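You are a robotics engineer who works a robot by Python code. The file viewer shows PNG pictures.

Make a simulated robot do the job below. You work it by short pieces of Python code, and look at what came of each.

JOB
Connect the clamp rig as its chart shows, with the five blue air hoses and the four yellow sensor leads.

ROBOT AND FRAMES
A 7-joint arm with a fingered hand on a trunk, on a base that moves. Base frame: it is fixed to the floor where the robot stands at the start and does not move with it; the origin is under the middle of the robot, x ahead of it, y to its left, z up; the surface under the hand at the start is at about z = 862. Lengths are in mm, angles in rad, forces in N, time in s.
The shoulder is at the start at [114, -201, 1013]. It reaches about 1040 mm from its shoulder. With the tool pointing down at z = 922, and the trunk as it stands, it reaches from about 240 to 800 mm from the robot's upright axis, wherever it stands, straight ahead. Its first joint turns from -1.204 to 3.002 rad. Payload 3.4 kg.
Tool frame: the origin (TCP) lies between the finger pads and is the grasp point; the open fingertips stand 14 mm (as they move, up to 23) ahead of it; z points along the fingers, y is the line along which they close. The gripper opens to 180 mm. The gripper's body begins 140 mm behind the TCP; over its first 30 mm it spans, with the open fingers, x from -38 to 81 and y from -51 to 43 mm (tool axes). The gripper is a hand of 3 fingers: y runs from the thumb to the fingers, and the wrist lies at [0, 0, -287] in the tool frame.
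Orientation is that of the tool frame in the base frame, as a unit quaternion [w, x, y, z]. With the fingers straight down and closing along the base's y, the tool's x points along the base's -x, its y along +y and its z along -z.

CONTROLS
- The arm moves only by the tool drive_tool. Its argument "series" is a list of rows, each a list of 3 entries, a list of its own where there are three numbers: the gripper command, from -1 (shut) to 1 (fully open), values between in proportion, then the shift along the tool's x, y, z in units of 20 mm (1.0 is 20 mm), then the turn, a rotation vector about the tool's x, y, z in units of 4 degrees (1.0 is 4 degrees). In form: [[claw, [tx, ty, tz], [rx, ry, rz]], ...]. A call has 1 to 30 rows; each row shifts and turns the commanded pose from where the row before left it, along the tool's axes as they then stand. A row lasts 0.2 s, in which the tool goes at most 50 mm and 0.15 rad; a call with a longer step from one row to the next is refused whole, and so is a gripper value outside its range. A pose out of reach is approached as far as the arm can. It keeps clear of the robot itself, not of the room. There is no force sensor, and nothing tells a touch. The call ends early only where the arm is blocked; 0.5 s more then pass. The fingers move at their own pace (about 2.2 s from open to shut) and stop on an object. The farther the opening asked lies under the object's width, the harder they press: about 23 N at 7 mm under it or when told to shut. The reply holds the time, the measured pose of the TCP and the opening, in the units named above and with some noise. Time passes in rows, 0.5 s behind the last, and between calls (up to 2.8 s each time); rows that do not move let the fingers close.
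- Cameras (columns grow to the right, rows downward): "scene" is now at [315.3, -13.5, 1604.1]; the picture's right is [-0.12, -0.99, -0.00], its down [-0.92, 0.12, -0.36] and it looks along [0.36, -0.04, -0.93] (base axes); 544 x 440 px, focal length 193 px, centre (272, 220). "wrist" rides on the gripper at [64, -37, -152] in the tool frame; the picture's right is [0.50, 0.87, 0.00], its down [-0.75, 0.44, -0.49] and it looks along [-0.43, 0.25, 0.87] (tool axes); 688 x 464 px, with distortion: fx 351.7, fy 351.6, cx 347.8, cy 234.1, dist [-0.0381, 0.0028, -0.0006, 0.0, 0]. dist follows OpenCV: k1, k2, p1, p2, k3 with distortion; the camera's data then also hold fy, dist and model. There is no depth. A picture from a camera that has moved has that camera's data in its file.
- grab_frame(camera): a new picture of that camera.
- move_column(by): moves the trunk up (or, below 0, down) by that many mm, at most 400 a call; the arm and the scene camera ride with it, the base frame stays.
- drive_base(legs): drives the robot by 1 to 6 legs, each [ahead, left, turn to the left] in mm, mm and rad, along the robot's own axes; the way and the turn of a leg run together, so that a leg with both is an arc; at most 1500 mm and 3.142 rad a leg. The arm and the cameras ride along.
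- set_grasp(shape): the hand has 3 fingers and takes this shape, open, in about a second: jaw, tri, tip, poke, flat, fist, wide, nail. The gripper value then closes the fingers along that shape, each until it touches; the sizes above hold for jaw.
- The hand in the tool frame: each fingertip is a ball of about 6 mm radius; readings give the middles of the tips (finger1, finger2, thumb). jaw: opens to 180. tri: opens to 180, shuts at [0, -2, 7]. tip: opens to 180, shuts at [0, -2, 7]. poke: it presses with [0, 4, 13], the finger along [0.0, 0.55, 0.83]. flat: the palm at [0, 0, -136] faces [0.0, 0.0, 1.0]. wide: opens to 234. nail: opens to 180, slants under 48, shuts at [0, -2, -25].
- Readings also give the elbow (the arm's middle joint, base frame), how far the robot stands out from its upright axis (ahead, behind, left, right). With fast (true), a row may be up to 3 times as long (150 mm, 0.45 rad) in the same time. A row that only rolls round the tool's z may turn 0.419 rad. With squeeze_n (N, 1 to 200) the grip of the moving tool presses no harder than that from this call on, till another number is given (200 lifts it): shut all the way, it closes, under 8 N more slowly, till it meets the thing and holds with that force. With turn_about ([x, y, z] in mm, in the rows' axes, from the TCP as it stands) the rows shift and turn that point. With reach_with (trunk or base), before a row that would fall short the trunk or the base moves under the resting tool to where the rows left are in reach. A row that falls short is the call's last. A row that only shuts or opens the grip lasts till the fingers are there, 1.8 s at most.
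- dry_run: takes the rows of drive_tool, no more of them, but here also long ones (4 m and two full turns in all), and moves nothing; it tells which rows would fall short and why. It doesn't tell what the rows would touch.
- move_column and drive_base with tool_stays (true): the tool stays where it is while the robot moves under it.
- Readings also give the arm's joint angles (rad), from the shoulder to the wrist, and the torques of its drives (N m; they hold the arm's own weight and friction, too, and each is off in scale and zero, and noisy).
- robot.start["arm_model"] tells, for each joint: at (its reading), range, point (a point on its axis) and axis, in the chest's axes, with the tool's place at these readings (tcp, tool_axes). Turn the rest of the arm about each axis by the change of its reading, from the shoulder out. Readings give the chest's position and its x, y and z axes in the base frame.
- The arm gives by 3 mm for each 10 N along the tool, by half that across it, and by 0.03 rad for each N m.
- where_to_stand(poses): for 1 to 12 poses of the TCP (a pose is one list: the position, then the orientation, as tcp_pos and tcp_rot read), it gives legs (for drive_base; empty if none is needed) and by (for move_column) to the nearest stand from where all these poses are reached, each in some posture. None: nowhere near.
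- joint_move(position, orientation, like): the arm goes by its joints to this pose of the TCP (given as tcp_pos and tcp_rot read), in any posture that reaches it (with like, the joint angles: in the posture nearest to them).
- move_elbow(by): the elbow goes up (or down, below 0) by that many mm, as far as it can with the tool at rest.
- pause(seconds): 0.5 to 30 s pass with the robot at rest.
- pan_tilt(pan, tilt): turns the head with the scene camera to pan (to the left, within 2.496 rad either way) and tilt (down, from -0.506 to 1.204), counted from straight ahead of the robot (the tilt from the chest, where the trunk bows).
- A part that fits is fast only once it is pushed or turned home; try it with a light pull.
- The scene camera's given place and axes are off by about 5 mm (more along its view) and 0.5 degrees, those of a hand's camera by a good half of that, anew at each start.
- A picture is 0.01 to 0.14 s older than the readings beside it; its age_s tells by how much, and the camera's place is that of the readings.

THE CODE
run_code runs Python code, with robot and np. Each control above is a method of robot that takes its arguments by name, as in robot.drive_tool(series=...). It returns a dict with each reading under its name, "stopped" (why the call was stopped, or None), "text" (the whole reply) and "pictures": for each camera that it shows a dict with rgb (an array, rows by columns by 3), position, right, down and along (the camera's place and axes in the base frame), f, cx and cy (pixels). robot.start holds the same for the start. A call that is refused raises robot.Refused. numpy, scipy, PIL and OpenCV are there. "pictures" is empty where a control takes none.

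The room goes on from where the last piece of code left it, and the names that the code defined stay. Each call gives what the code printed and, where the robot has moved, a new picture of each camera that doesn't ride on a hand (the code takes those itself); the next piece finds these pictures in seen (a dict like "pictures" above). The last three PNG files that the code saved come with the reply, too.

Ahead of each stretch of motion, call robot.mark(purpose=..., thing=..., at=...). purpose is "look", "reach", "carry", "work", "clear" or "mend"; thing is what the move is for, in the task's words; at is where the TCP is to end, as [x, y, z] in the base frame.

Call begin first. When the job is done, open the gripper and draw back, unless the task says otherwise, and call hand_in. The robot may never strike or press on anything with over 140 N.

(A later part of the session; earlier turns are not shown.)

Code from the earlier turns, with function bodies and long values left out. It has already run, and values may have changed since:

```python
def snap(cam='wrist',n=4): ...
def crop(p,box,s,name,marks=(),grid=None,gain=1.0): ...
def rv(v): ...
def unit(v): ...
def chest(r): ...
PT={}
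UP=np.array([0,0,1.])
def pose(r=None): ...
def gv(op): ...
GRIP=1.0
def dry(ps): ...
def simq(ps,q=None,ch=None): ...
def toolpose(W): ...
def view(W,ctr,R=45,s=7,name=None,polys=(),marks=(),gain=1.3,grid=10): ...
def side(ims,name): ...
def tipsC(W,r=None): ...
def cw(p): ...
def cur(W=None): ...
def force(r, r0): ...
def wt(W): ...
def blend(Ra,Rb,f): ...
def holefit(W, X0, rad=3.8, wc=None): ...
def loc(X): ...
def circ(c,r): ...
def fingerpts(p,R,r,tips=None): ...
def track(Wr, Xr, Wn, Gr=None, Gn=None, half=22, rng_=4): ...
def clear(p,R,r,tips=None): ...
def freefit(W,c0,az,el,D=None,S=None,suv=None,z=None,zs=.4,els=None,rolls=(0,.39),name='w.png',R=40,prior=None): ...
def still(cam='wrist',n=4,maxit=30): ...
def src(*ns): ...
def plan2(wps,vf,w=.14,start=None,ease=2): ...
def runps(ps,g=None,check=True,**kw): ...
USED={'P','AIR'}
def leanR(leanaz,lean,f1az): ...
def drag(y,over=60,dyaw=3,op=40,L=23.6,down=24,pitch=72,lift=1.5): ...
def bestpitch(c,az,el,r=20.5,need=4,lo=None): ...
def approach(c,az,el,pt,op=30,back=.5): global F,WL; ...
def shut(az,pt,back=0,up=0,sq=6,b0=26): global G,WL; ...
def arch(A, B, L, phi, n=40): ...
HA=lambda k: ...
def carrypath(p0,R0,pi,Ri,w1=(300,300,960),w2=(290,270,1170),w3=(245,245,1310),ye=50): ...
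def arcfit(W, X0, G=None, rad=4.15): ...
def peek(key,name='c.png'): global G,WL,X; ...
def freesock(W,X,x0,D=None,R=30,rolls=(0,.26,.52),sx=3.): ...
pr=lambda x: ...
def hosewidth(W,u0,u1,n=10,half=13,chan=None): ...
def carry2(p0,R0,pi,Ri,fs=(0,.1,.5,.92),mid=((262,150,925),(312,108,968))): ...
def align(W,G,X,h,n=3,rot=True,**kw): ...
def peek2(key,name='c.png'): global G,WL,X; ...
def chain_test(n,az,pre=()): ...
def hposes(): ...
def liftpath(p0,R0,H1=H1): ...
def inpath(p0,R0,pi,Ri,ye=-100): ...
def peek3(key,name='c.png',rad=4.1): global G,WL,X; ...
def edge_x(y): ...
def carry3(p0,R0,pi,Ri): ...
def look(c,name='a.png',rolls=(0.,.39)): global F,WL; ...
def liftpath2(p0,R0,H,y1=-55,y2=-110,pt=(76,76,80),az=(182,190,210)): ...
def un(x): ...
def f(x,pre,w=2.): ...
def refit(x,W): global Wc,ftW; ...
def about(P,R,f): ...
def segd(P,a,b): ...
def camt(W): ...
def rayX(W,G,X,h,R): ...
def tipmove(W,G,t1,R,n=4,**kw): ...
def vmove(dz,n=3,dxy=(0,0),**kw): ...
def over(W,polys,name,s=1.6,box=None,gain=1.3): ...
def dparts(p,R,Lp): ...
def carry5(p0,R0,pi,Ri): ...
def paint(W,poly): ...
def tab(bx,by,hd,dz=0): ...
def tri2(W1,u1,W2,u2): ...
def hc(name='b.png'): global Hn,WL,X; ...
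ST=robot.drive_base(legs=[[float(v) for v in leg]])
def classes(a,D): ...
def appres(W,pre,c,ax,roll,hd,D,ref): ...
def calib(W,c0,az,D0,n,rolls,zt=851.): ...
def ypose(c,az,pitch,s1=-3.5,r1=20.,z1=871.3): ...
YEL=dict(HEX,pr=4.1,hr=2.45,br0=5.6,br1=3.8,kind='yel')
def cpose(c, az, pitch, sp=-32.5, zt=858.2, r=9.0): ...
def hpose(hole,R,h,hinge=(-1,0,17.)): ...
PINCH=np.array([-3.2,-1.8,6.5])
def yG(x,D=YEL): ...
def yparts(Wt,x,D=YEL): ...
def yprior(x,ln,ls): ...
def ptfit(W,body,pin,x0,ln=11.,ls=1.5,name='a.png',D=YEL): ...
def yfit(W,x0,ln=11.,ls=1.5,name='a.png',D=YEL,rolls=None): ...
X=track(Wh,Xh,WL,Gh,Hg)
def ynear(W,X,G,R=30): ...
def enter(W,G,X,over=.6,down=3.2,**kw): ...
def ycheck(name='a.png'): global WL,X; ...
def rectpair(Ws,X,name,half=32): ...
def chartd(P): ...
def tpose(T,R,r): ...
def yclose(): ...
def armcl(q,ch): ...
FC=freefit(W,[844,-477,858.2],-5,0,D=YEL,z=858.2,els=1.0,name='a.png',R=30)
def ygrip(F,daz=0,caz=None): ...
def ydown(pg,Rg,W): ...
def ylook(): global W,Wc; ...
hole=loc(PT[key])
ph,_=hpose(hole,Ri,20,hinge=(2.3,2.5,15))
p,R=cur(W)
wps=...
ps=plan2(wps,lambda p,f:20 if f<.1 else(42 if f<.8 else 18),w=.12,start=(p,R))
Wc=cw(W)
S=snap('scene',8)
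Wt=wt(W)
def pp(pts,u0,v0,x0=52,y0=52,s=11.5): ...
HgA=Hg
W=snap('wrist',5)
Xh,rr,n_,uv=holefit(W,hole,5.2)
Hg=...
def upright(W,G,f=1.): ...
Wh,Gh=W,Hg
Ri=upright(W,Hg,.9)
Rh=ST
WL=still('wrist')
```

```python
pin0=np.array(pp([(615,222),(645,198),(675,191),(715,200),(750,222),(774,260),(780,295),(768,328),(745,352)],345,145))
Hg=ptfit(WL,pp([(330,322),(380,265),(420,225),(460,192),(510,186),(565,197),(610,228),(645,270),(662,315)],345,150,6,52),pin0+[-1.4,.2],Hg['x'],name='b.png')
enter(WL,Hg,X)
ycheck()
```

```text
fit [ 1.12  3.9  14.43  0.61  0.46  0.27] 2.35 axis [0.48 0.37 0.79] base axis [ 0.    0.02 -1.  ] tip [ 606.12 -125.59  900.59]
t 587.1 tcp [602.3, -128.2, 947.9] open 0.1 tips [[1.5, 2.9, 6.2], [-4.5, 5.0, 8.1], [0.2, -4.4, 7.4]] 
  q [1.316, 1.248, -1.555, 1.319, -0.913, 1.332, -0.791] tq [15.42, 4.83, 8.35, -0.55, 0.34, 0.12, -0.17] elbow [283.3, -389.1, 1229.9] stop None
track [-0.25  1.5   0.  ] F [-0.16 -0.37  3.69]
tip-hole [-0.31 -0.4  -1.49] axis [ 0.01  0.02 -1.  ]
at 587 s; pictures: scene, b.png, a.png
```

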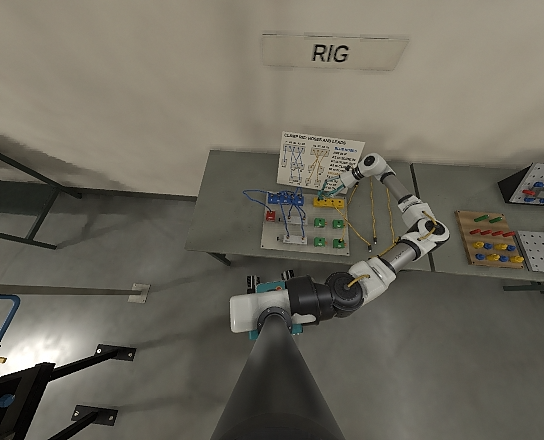

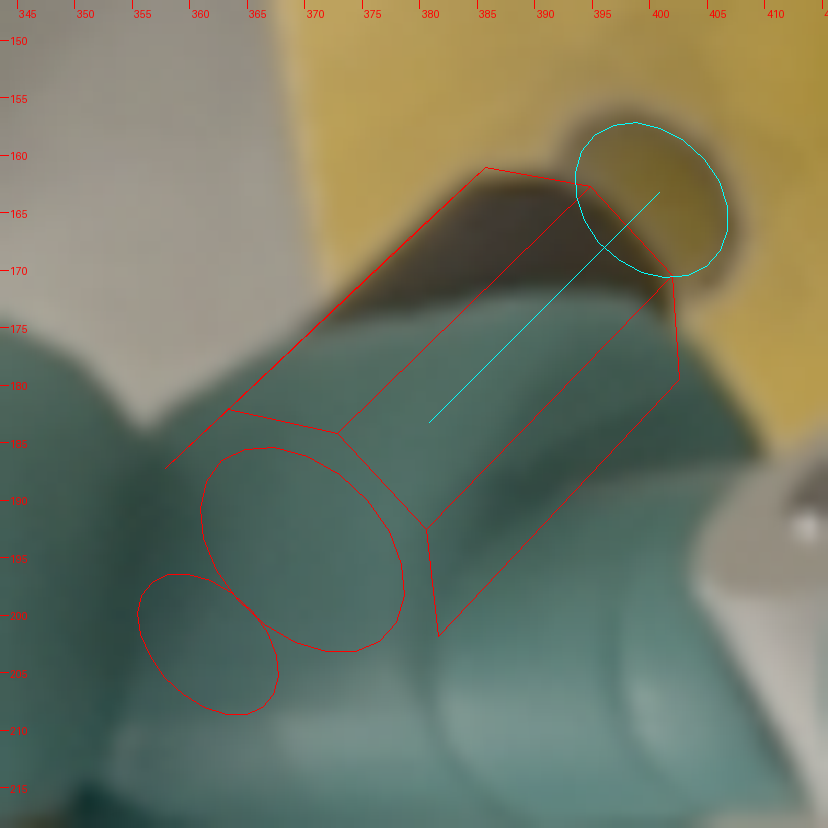

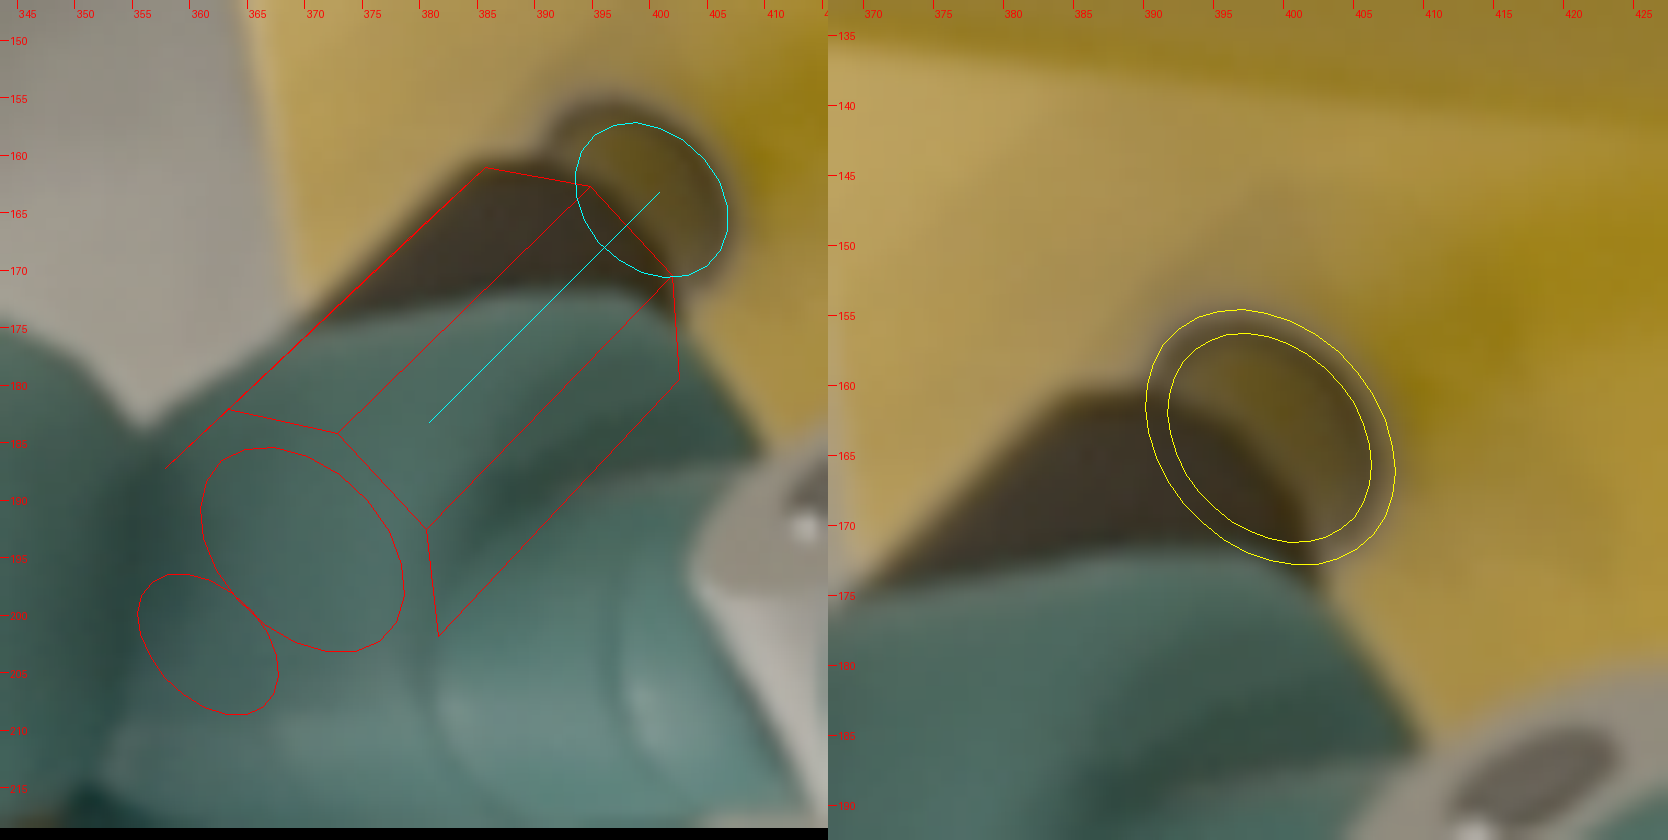

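```python
vmove(-7,3,squeeze_n=20);ycheck()
```

```text
t 588.4 tcp [604.1, -127.2, 942.4] open 0.1 tips [[1.5, 2.9, 6.2], [-4.5, 5.0, 8.1], [0.2, -4.4, 7.4]] 
  q [1.304, 1.241, -1.555, 1.309, -0.906, 1.326, -0.803] tq [12.65, 5.03, 6.23, -1.22, -0.84, -0.04, -0.18] elbow [281.7, -384.5, 1228.8] stop None
track [-0.75  2.25  0.  ] F [-0.3   0.23  8.72]
tip-hole [ 0.92 -0.57 -4.97] axis [ 0.01  0.02 -1.  ]
at 588 s; pictures: scene, a.png
```

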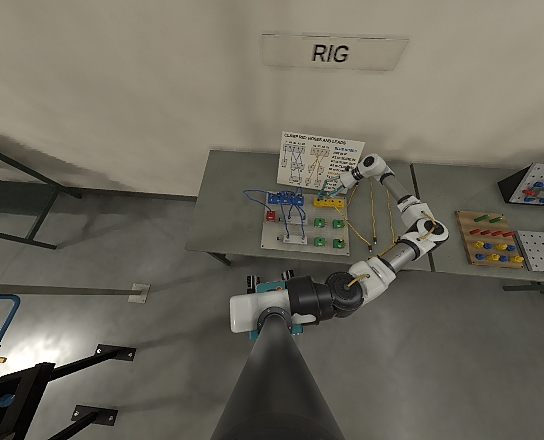

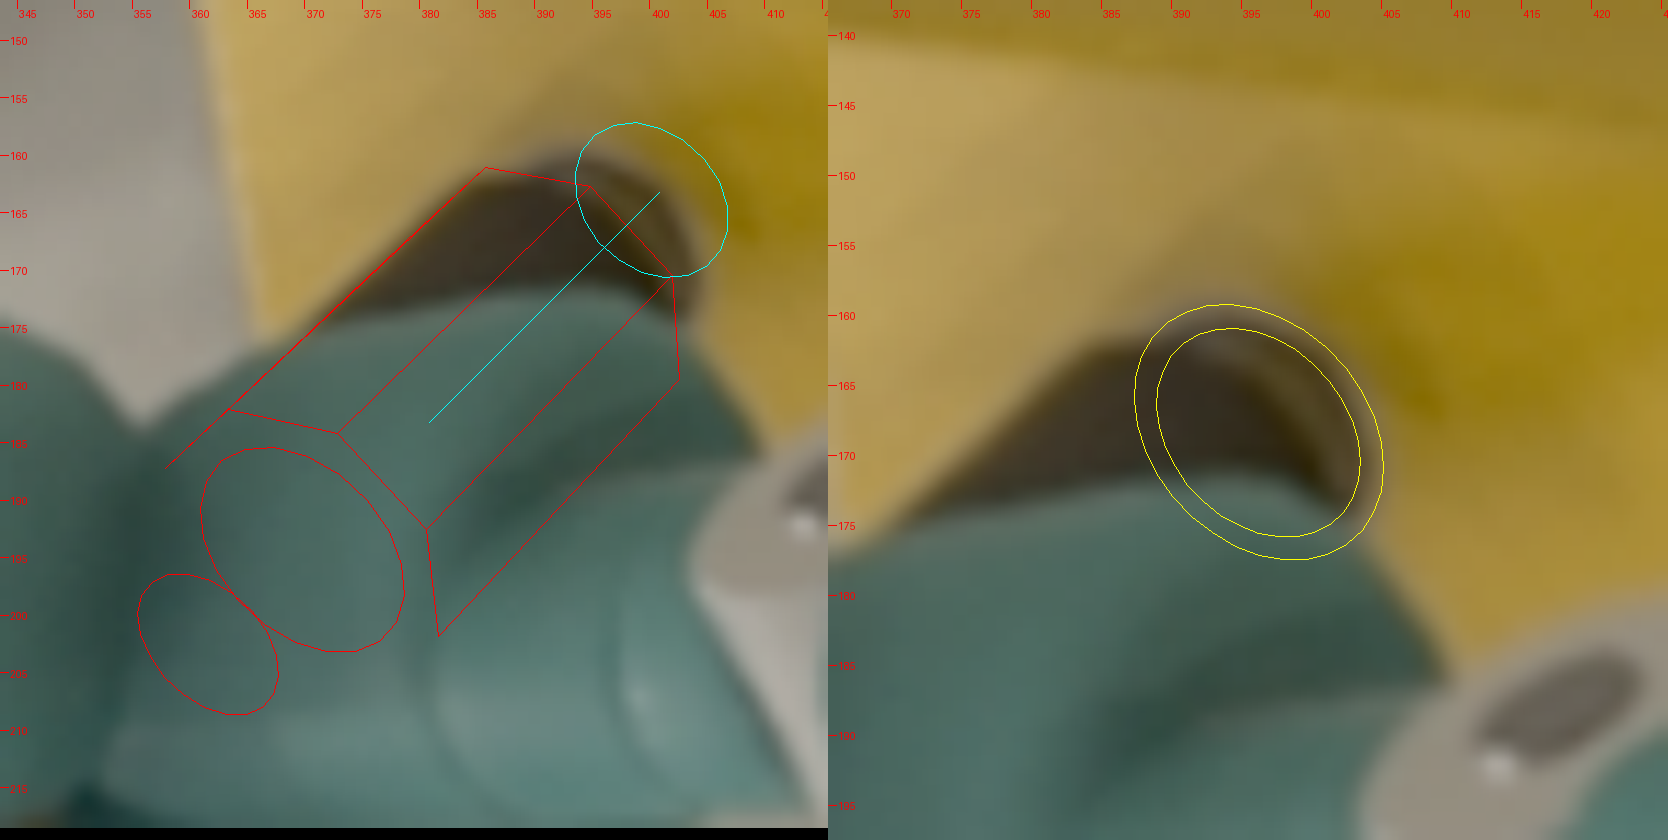

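```python
vmove(-13,4);ycheck()
```

```text
t 589.8 tcp [603.0, -127.4, 934.6] open 0.1 tips [[0.9, 1.2, 5.6], [-6.3, 2.0, 8.0], [-0.8, -7.0, 9.6]] 
  q [1.285, 1.232, -1.553, 1.293, -0.897, 1.316, -0.824] tq [8.9, 3.58, 2.57, -0.71, -2.56, -0.75, -0.11] elbow [285.0, -383.4, 1221.1] stop None
track [0.   0.25 0.  ] F [-1.6  -2.15 18.35]
tip-hole [  0.55  -0.32 -15.05] axis [ 0.01  0.03 -1.  ]
at 590 s; pictures: scene, a.png
```

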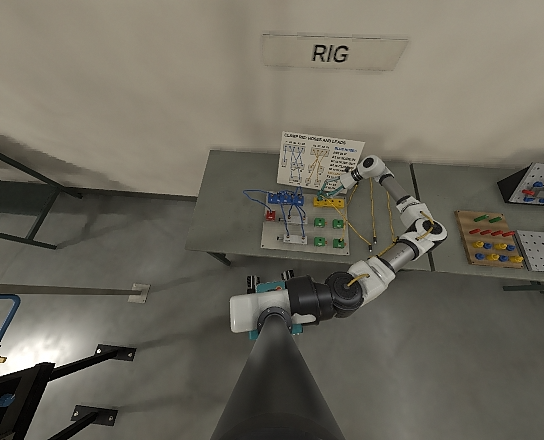

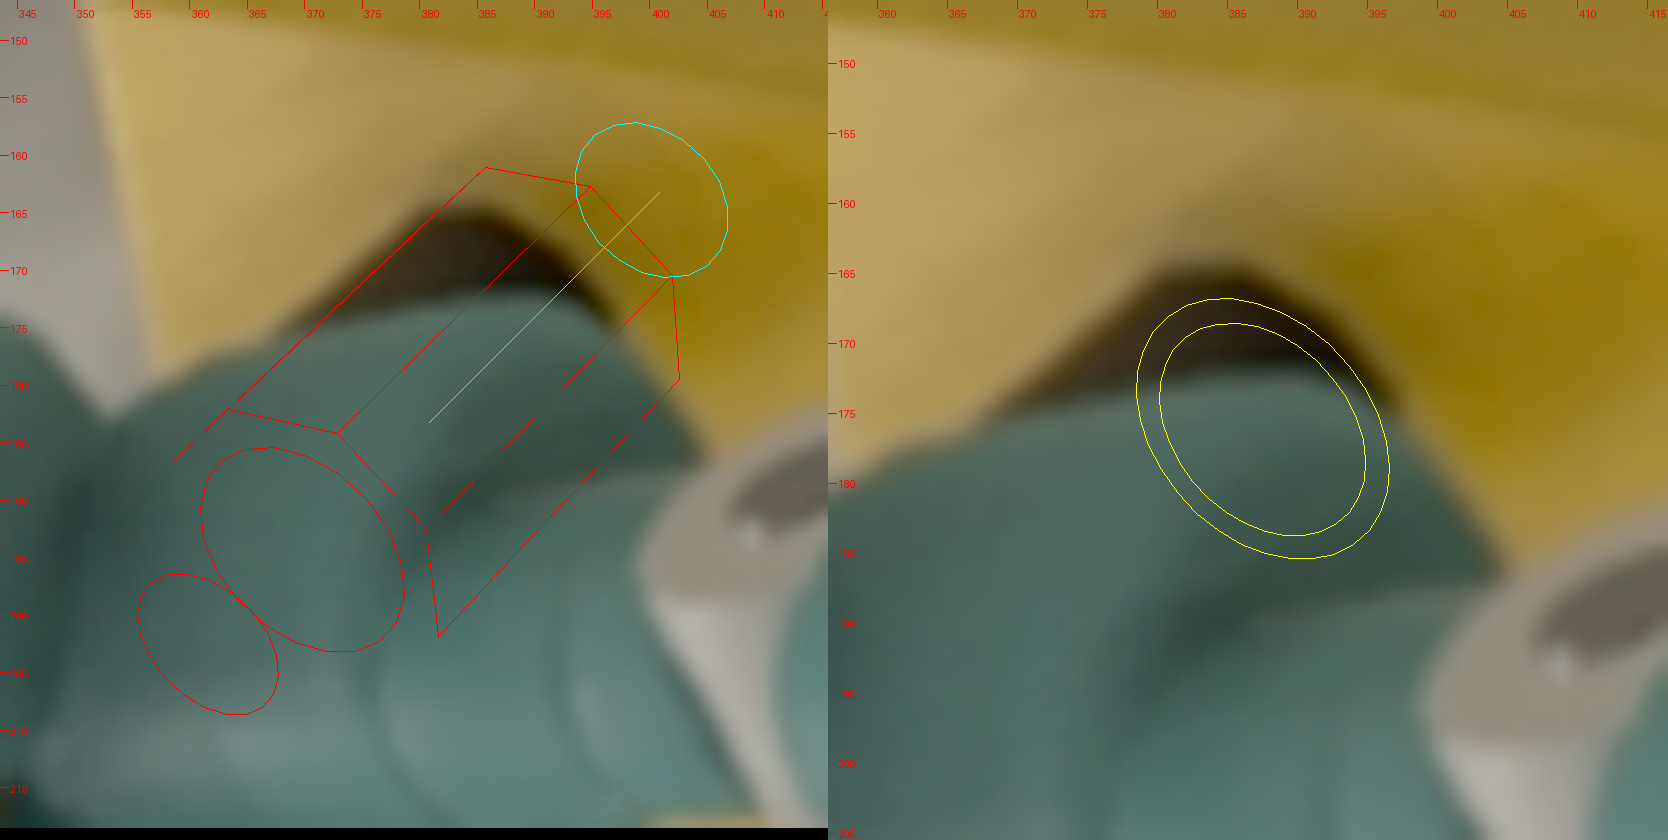

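```python
vmove(-2,2);W1=snap('wrist',3);print(force(ST,Rh));X1_=track(Wh,Xh,W1,Gh,Hg)
vmove(15,4);W2=snap('wrist',3);print(force(ST,Rh));X2_=track(Wh,Xh,W2,Gh,Hg)
def rp(Ws,Xs,name='a.png'):
    side([view(cw(W_),X_,24,17,None,polys=[(circ(X_,7.7),'red')],gain=1.8,grid=5) for W_,X_ in zip(Ws,Xs)],name)
rp([W1,W2],[X1_,X2_]);print(X1_-Xh,X2_-Xh)
```

```text
t 590.8 tcp [602.8, -127.1, 934.1] open 0.1 tips [[-0.9, 0.8, 4.8], [-6.3, 2.0, 8.0], [0.2, -6.2, 7.5]] 
  q [1.283, 1.232, -1.553, 1.292, -0.897, 1.314, -0.826] tq [8.17, 3.37, 1.99, -1.4, -2.79, -0.91, -0.2] elbow [285.0, -383.4, 1221.1] stop None
[-2.12 -2.   19.72]
t 592.2 tcp [603.2, -126.2, 937.8] open 0.1 tips [[1.5, 2.1, 5.3], [-6.1, 3.6, 8.6], [0.2, -6.2, 7.5]] 
  q [1.293, 1.241, -1.548, 1.316, -0.916, 1.318, -0.799] tq [18.76, 6.03, 10.31, 0.53, 1.46, 0.37, -0.09] elbow [283.3, -386.1, 1229.1] stop None
[ 0.54  0.14 -2.15]
[0. 0. 0.] [0.25 0.75 0.  ]
at 592 s; pictures: scene, a.png
```

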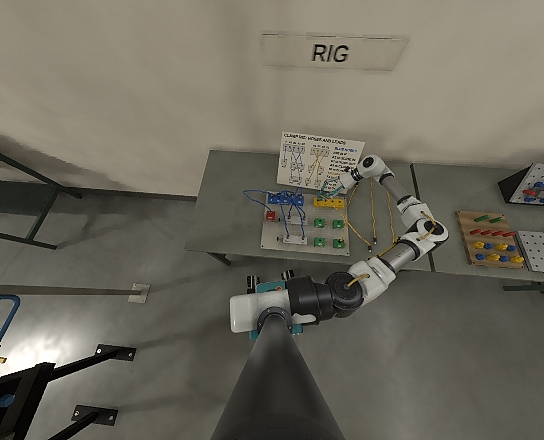

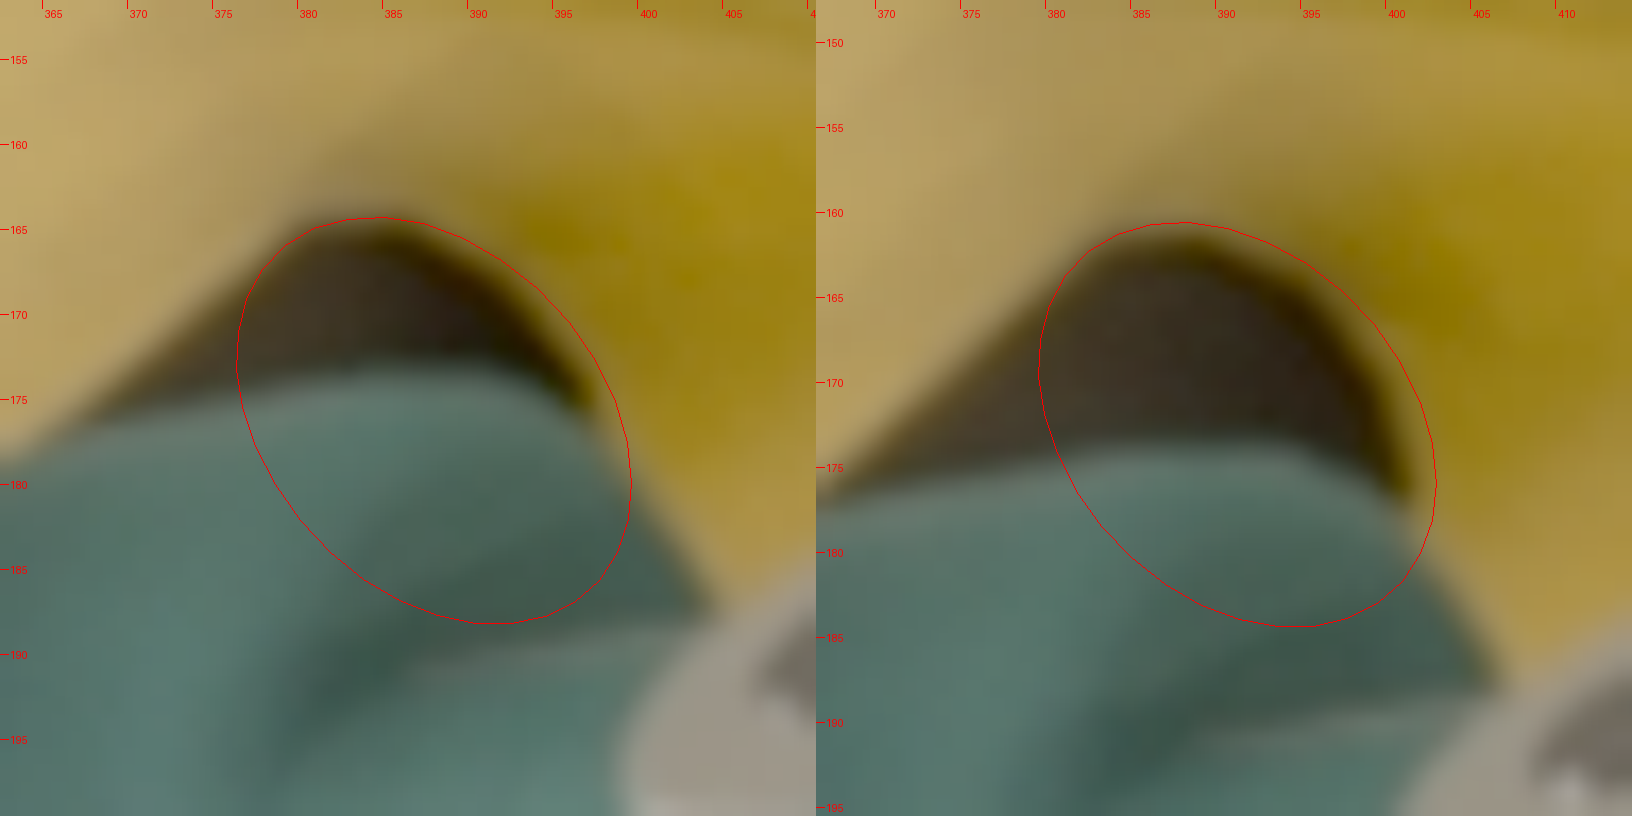

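```python
vmove(3,2);W3=snap('wrist',3);print(force(ST,Rh));X3_=track(Wh,Xh,W3,Gh,Hg)
rp([W1,W3],[X1_,X3_])
```

```text
t 593.4 tcp [603.2, -126.2, 938.3] open 0.1 tips [[1.0, 1.9, 6.2], [-5.8, 3.9, 8.1], [0.3, -5.3, 8.6]] 
  q [1.297, 1.243, -1.546, 1.319, -0.918, 1.321, -0.794] tq [20.87, 6.65, 11.95, 0.24, 2.25, 0.43, -0.08] elbow [281.7, -386.2, 1224.8] stop None
[ 0.37  1.07 -6.35]
at 593 s; pictures: scene, a.png
```

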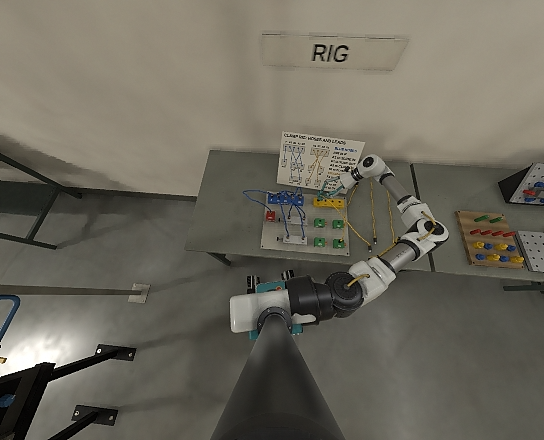

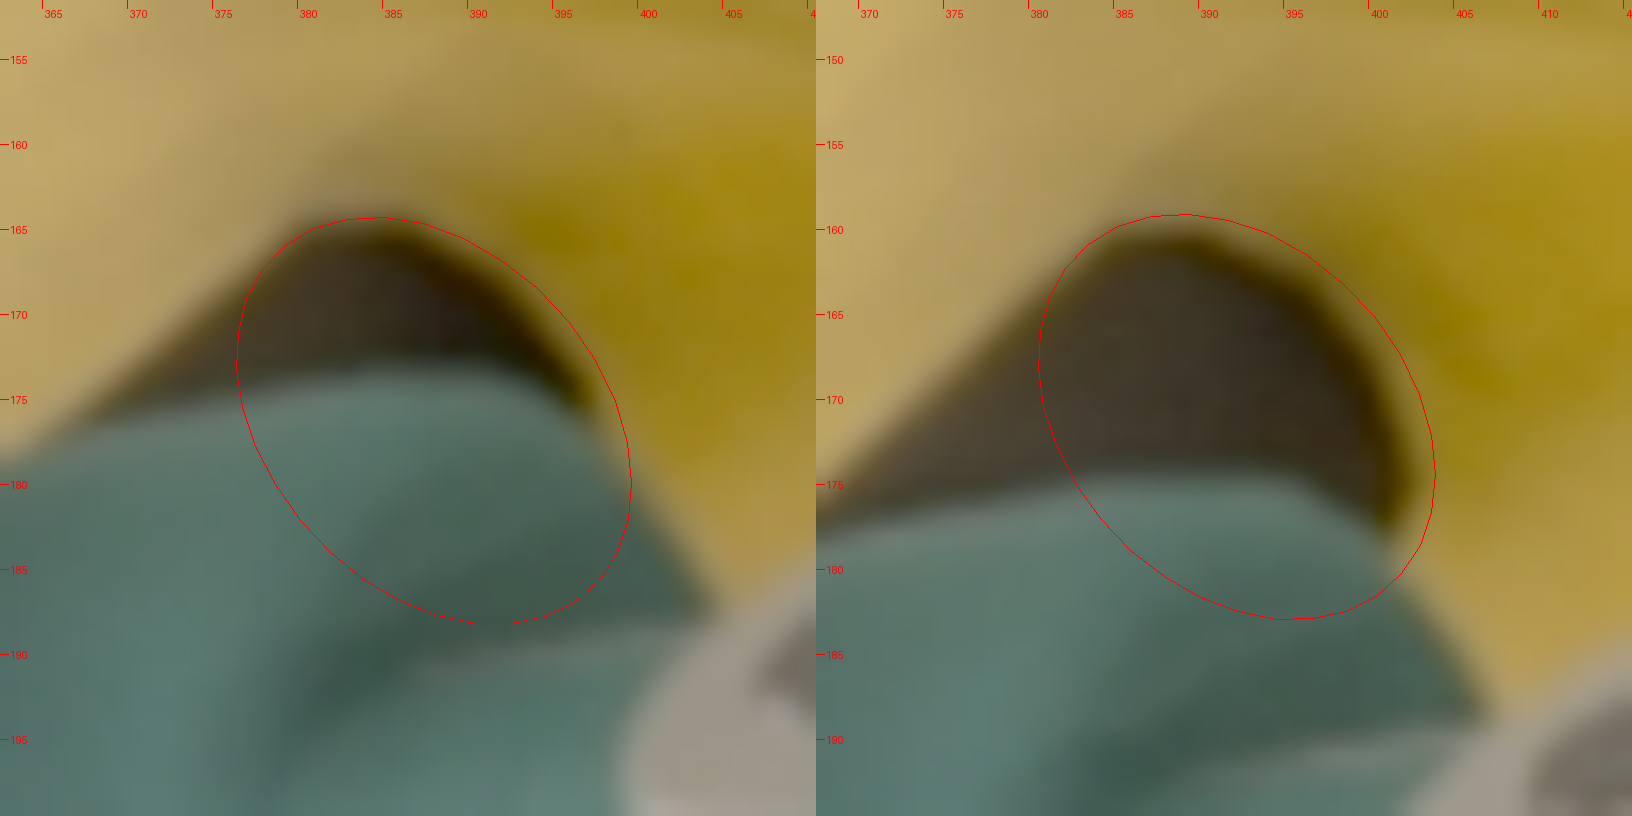

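```python
USED.add('X1')
def yrelease(thing,dz=3.5,dist=(5,13,25,38,48,53),side_=(0,0,0)):
    p,R=pose();b=p+[0,0,-dz]
    ps=[(p,R),(p+[0,0,-dz*.6],R),(b,R),(b-R[:,2]*1,R)]+[(b-R[:,2]*d+np.array(side_)*d/dist[-1],R) for d in dist]
    robot.mark(purpose='clear',thing=thing,at=ps[-1][0].tolist())
    runps(ps,[-1,gv(16),gv(24)]+[gv(24)]*len(dist),squeeze_n=6)
yrelease('yellow lead X1-S2, plug in X1',side_=(8,6,0))
W=still('wrist');Wc=cw(W);S=snap('scene',8)
over(Wc,[],'b.png',s=2)
crop(S,(300,155,410,270),9,None,gain=1.4,grid=5).save('s.png')
```

```text
t 596.0 tcp [616.5, -152.1, 979.5] open 24.3 tips [[16.0, 8.8, 6.2], [-16.4, 10.3, 8.4], [-0.1, -17.7, 6.7]] 
  q [1.354, 1.239, -1.513, 1.234, -0.922, 1.44, -0.805] tq [18.38, 5.69, 9.81, -0.14, 0.93, 0.37, -0.08] elbow [285.7, -385.1, 1233.9] stop None
  rows 9 err [0.36 0.44 3.  ] [ 0.13 -0.02 -0.06]
at 596 s; pictures: scene, b.png, s.png
```

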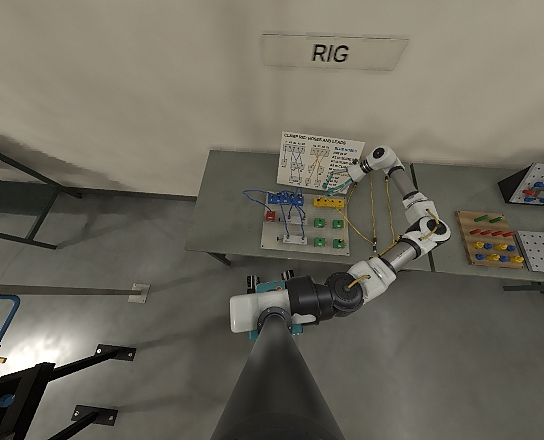

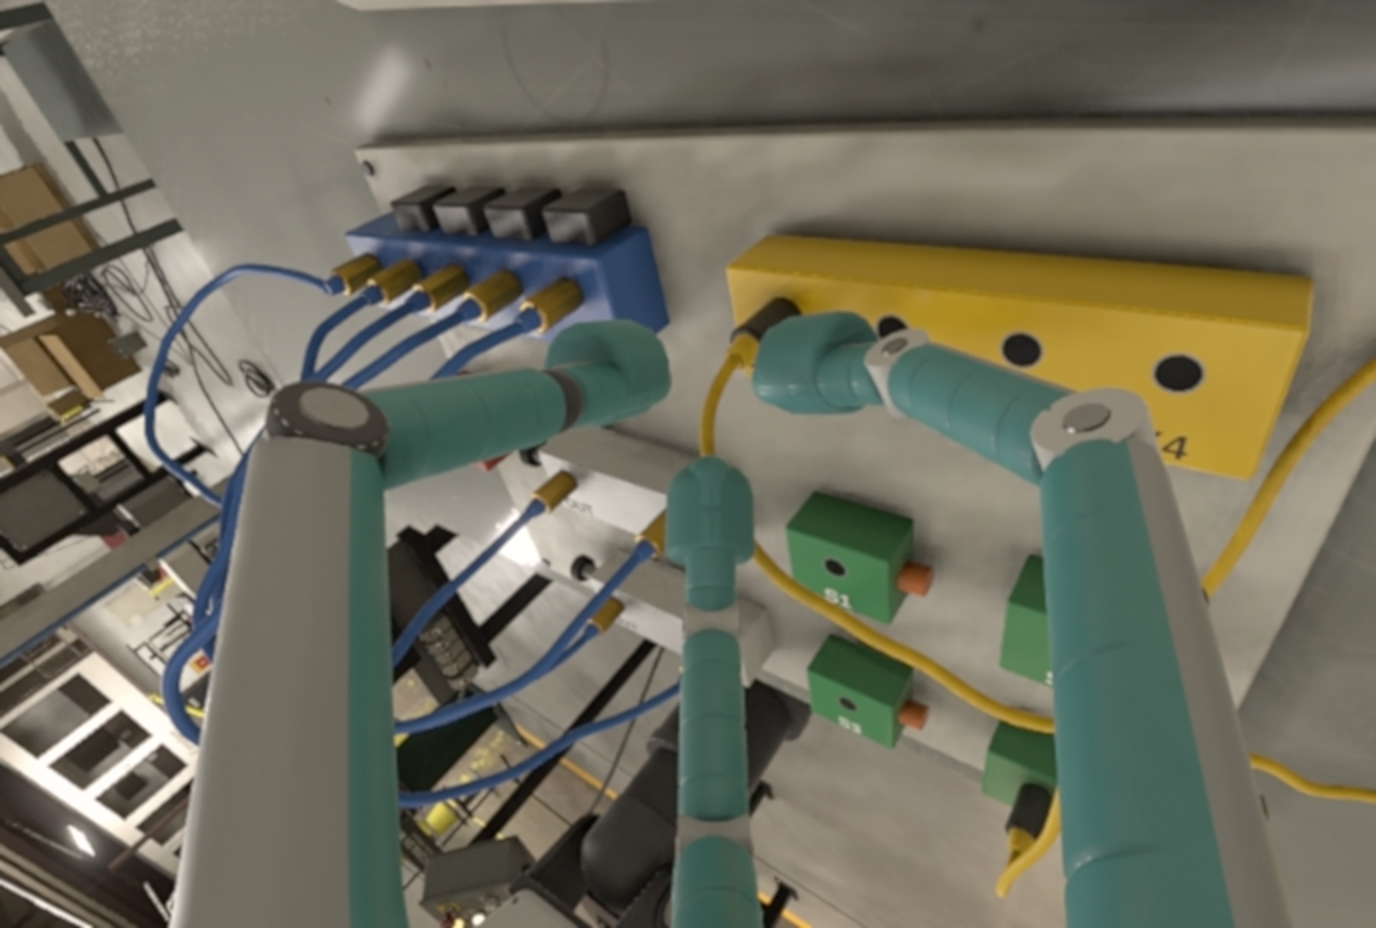

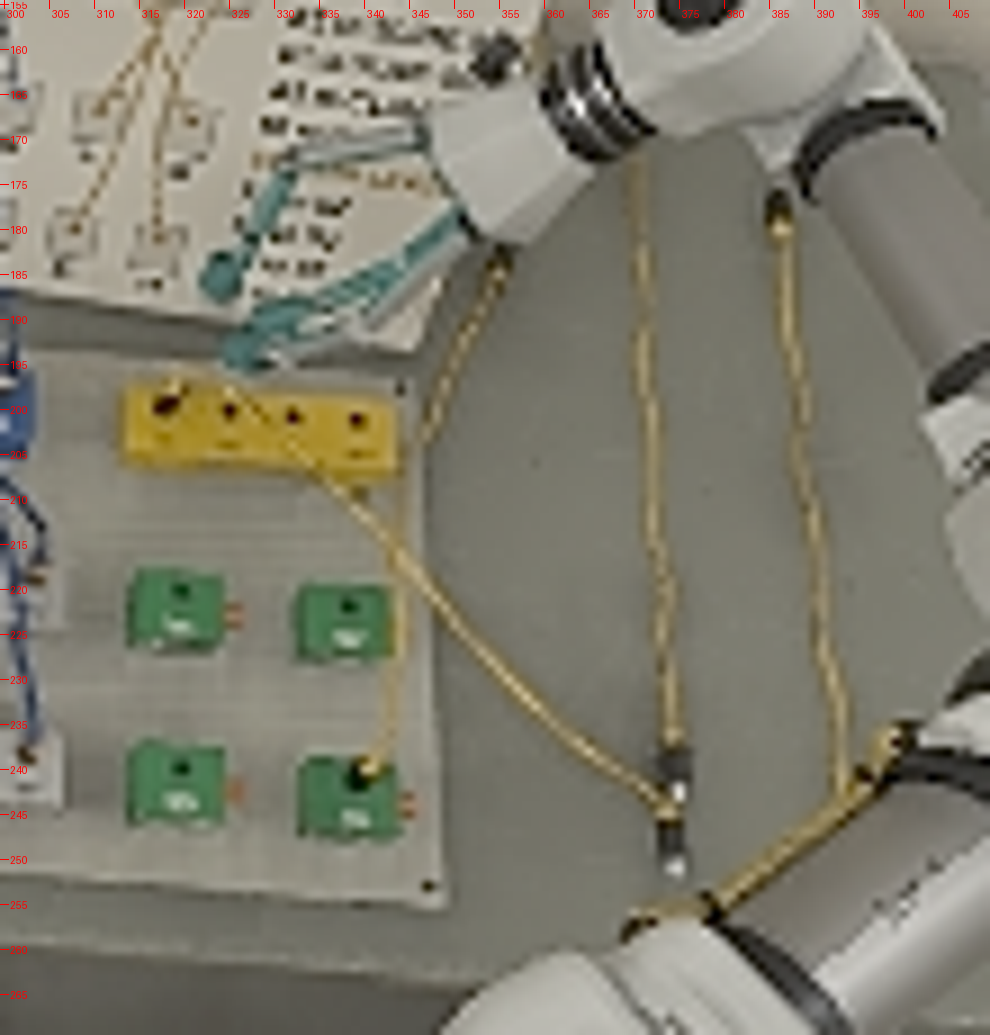

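```python
THING='yellow lead X2-S3, first plug'
pg,Rg=ygrip(FC,-4);p,R=cur(W)
wps=[(np.array([635,-230,1005.]),blend(R,Rg,.1)),(np.array([680,-370,985.]),blend(R,Rg,.55)),(np.array([765,-455,920.]),Rg),(pg+[-5,1,26],Rg),(pg+[0,0,10],Rg)]
ps=plan2(wps,lambda p,f:42 if f<.8 else 16,w=.13,start=(p,R))
Q=simq(ps)
for (a,Ra),(q,e,el_) in list(zip(ps,Q))[::2]:
    print(a.round(0),q.round(2),round(e,1),clear(a,Ra,16),armcl(q,chest(ST)))
print(dry(ps),len(ps))
```

```text
[ 616. -152.  980.] [ 1.35  1.22 -1.51  1.21 -0.92  1.45 -0.82] 0.0 {} 110.0
[ 626. -191.  990.] [ 1.4   1.23 -1.51  1.14 -0.99  1.51 -0.91] 0.0 {} 111.0
[ 645. -259.  998.] [ 1.48  1.25 -1.51  1.09 -1.16  1.52 -1.1 ] 0.0 {} 124.0
[ 660. -309.  994.] [ 1.51  1.3  -1.52  1.12 -1.31  1.44 -1.26] 0.0 {} 138.0
[ 678. -350.  984.] [ 1.5   1.35 -1.51  1.19 -1.44  1.3  -1.4 ] 0.0 {'chart': 39.3} 147.0
[ 700. -386.  969.] [ 1.46  1.4  -1.5   1.25 -1.56  1.11 -1.52] 0.0 {} 151.0
[ 727. -416.  949.] [ 1.38  1.42 -1.51  1.28 -1.65  0.86 -1.64] 0.0 {} 148.0
[ 759. -446.  925.] [ 1.28  1.41 -1.53  1.23 -1.71  0.56 -1.77] 0.0 {} 136.0
[ 798. -467.  890.] [ 1.17  1.29 -1.52  1.01 -1.54  0.38 -2.02] 0.0 {'table': 22.3} 114.0
[ 805. -470.  876.] [ 1.12  1.26 -1.49  0.95 -1.48  0.36 -2.08] 0.0 {'table': 8.3} 108.0
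every row is in reach
fingertips at the last pose, as now bent (base frame): [[821.0, -475.0, 886.0], [801.0, -488.0, 866.0], [806.0, -456.0, 866.0]] 19
at 596 s; pictures: scene
```

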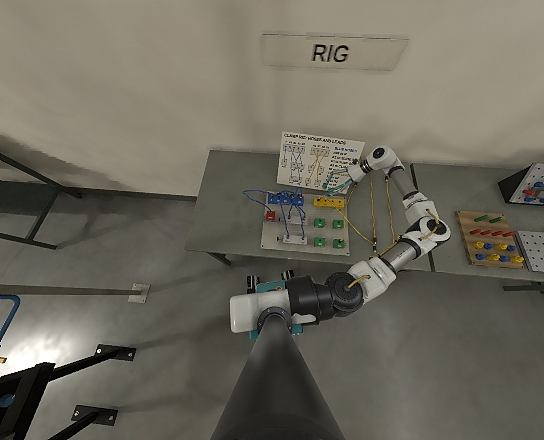

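```python
robot.mark(purpose='reach',thing=THING,at=pg.tolist())
runps(ps,gv(15),squeeze_n=12)
W=still('wrist');Wc=cw(W);print(tipsC(W).round(1))
over(Wc,[],'b.png',s=2)
F=freefit(W,FC['c'],FC['az'],0,D=YEL,z=858.2,els=1.0)
```

```text
t 601.0 tcp [805.1, -470.1, 876.1] open 15.1 tips [[11.7, 7.5, 7.0], [-11.6, 7.0, 7.1], [1.1, -14.1, 7.4]] 
  q [1.225, 1.288, -1.6, 1.004, -1.517, 0.365, -2.014] tq [16.61, 9.34, 8.31, -1.27, 0.64, -0.27, -0.11] elbow [265.8, -393.2, 1211.4] stop None
  rows 18 err [ 0.23 -0.59 -0.27] [-0.24  0.01 -0.09]
[[ 819.7 -475.5  882.7]
 [ 803.8 -483.6  867.7]
 [ 809.4 -459.6  867.8]]
  fit [837.91, -474.37, 858.22, -7.22, -0.05, 0.06, 0.0, 0.01] 0.0284
  fit [837.89, -474.38, 858.23, -7.29, -0.06, 0.36, 0.0, 0.01] 0.0274
at 601 s; pictures: scene, b.png, w.png
```

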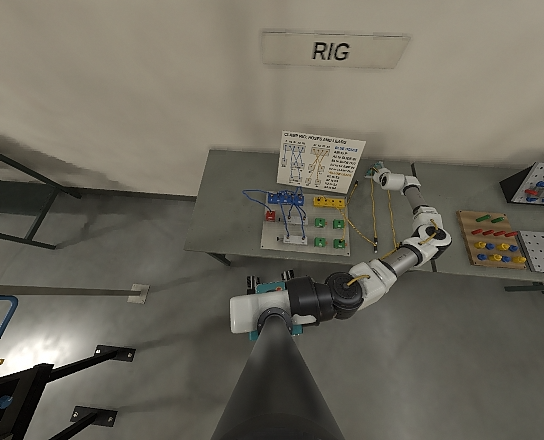

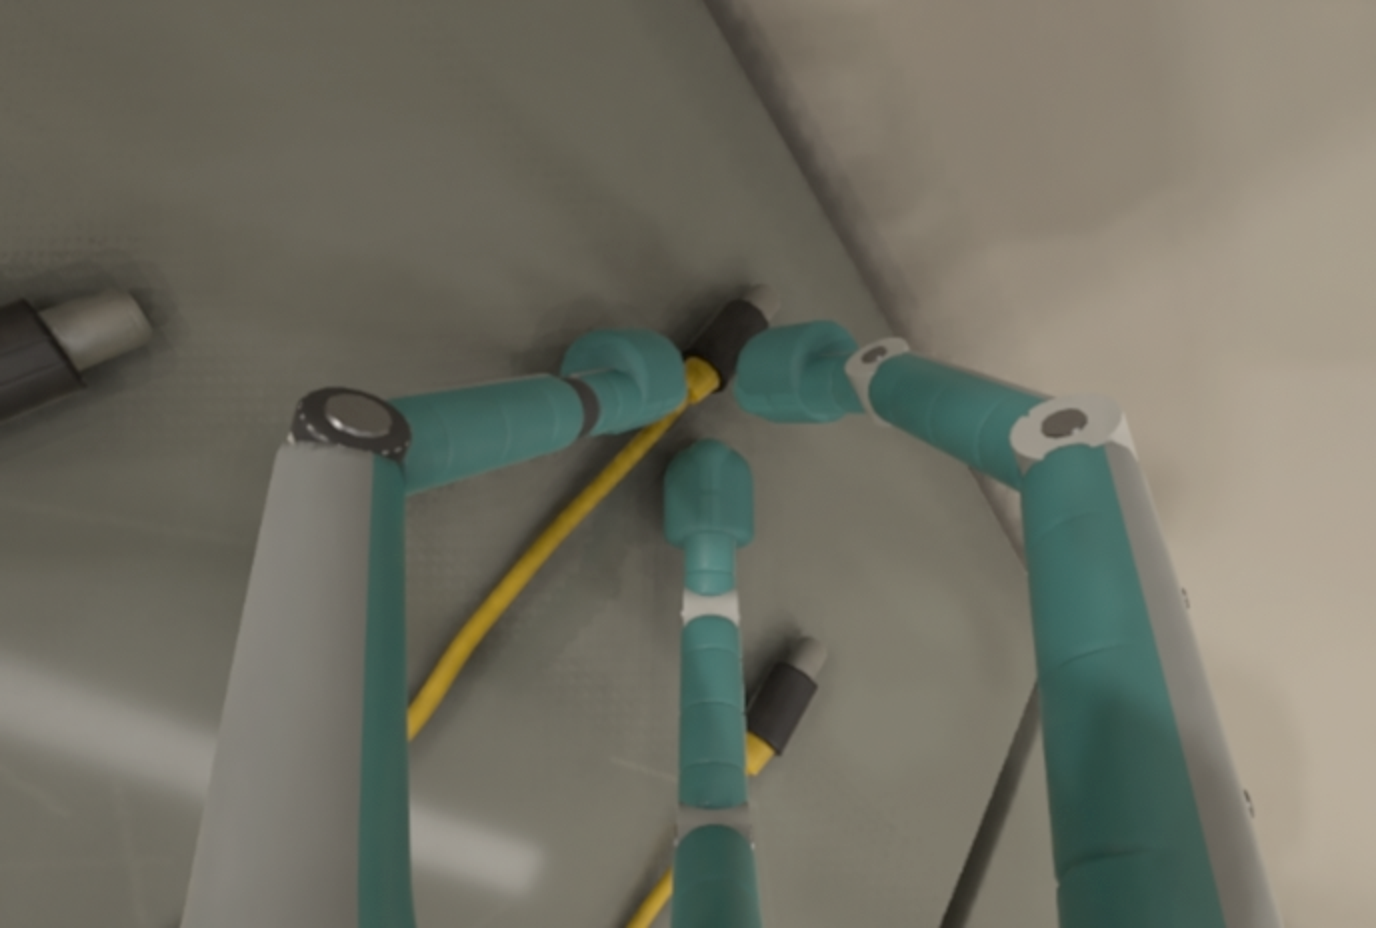

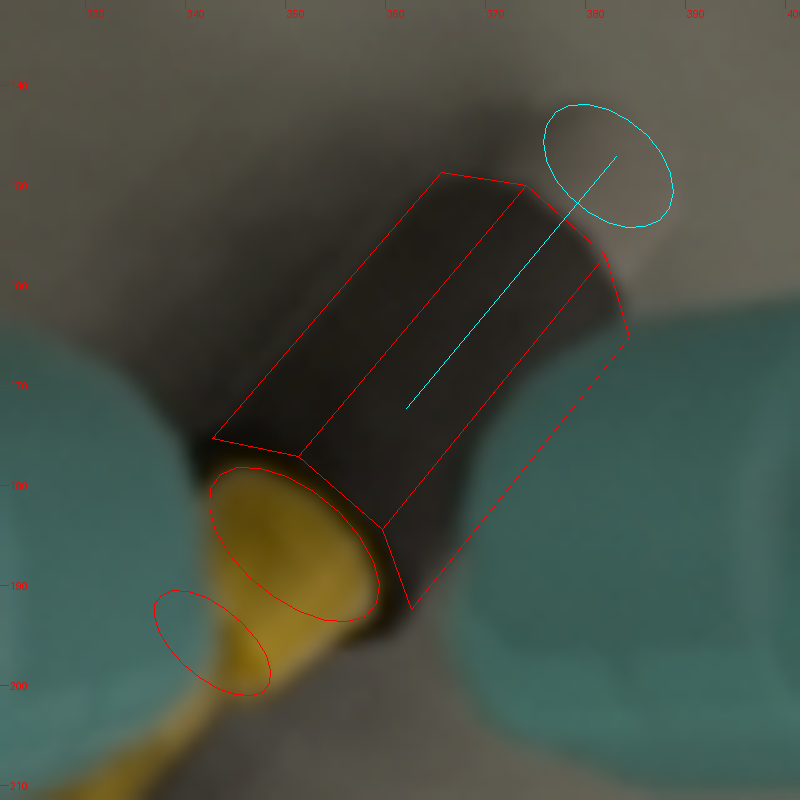

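```python
pg,Rg=ygrip(F,-3)
W=ydown(pg,Rg,W);Wc=cw(W)
crop(W,(290,140,430,260),7,None,gain=1.5,grid=10,marks=[(357,200)]).save('b.png')
```

```text
t 602.0 tcp [805.0, -470.9, 868.6] open 15.1 tips [[11.7, 7.5, 7.0], [-11.6, 7.0, 7.1], [1.1, -14.1, 7.4]] 
  q [1.164, 1.283, -1.569, 0.981, -1.389, 0.33, -2.159] tq [15.61, 9.76, 8.54, -1.7, 0.79, -0.44, -0.13] elbow [263.7, -394.0, 1203.9] stop None
  rows 4 err [-0.62 -0.75  1.03] [-0.05 -0.2   0.01]
[[ 819.3 -474.9  873.4]
 [ 803.7 -483.5  858.3]
 [ 808.7 -459.3  858.5]]
at 602 s; pictures: scene, b.png
```

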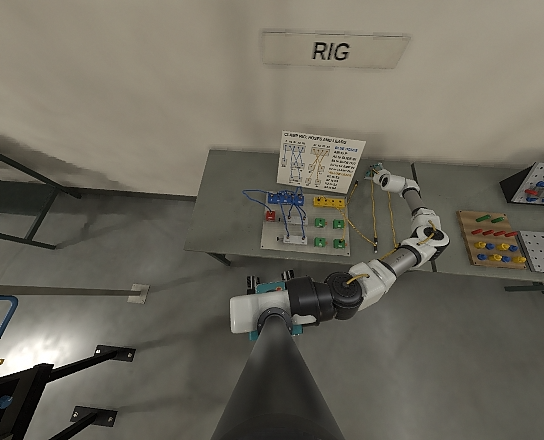

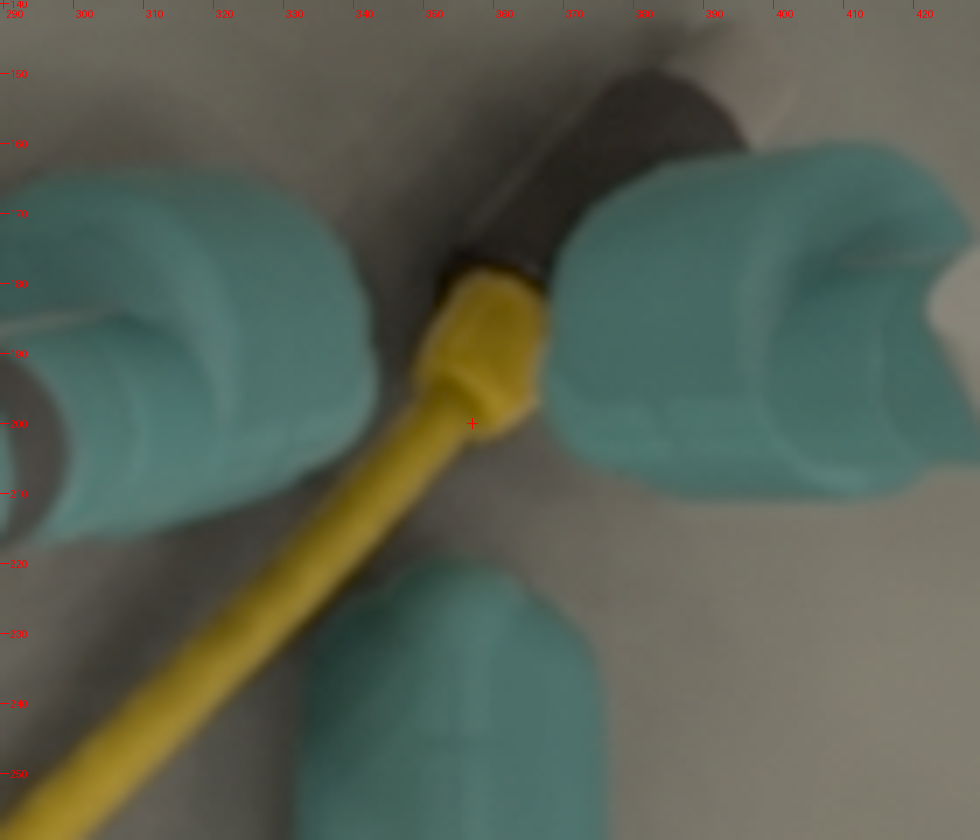

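```python
yclose()
robot.mark(purpose='carry',thing='yellow lead X2-S3, plug to X2',at=(loc(PT['X2'])+[0,-8,55]).tolist())
vmove(16,3,dxy=(-2,0))
HgB=Hg;Hg=HgA
ylook()
```

```text
t 603.2 tcp [804.9, -470.3, 865.5] open 0.0 tips [[6.8, 3.6, 8.3], [-6.7, 5.6, 9.3], [0.0, -6.1, 9.1]] 
  q [1.159, 1.278, -1.569, 0.977, -1.384, 0.326, -2.162] tq [15.18, 9.69, 7.81, -2.03, 0.68, -0.36, -0.11] elbow [264.9, -390.4, 1202.8] stop None
t 604.5 tcp [802.2, -467.8, 882.1] open 0.0 tips [[3.5, 3.3, 7.3], [-5.6, 5.7, 8.5], [0.5, -4.9, 7.7]] 
  q [1.196, 1.304, -1.571, 1.016, -1.443, 0.356, -2.11] tq [16.06, 10.01, 8.54, -1.45, 0.82, -0.35, -0.18] elbow [259.9, -397.1, 1209.6] stop None
[[ 811.2 -471.7  879.1]
 [ 806.4 -477.6  873.4]
 [ 808.  -465.5  873.9]]
at 604 s; pictures: scene, a.png
```

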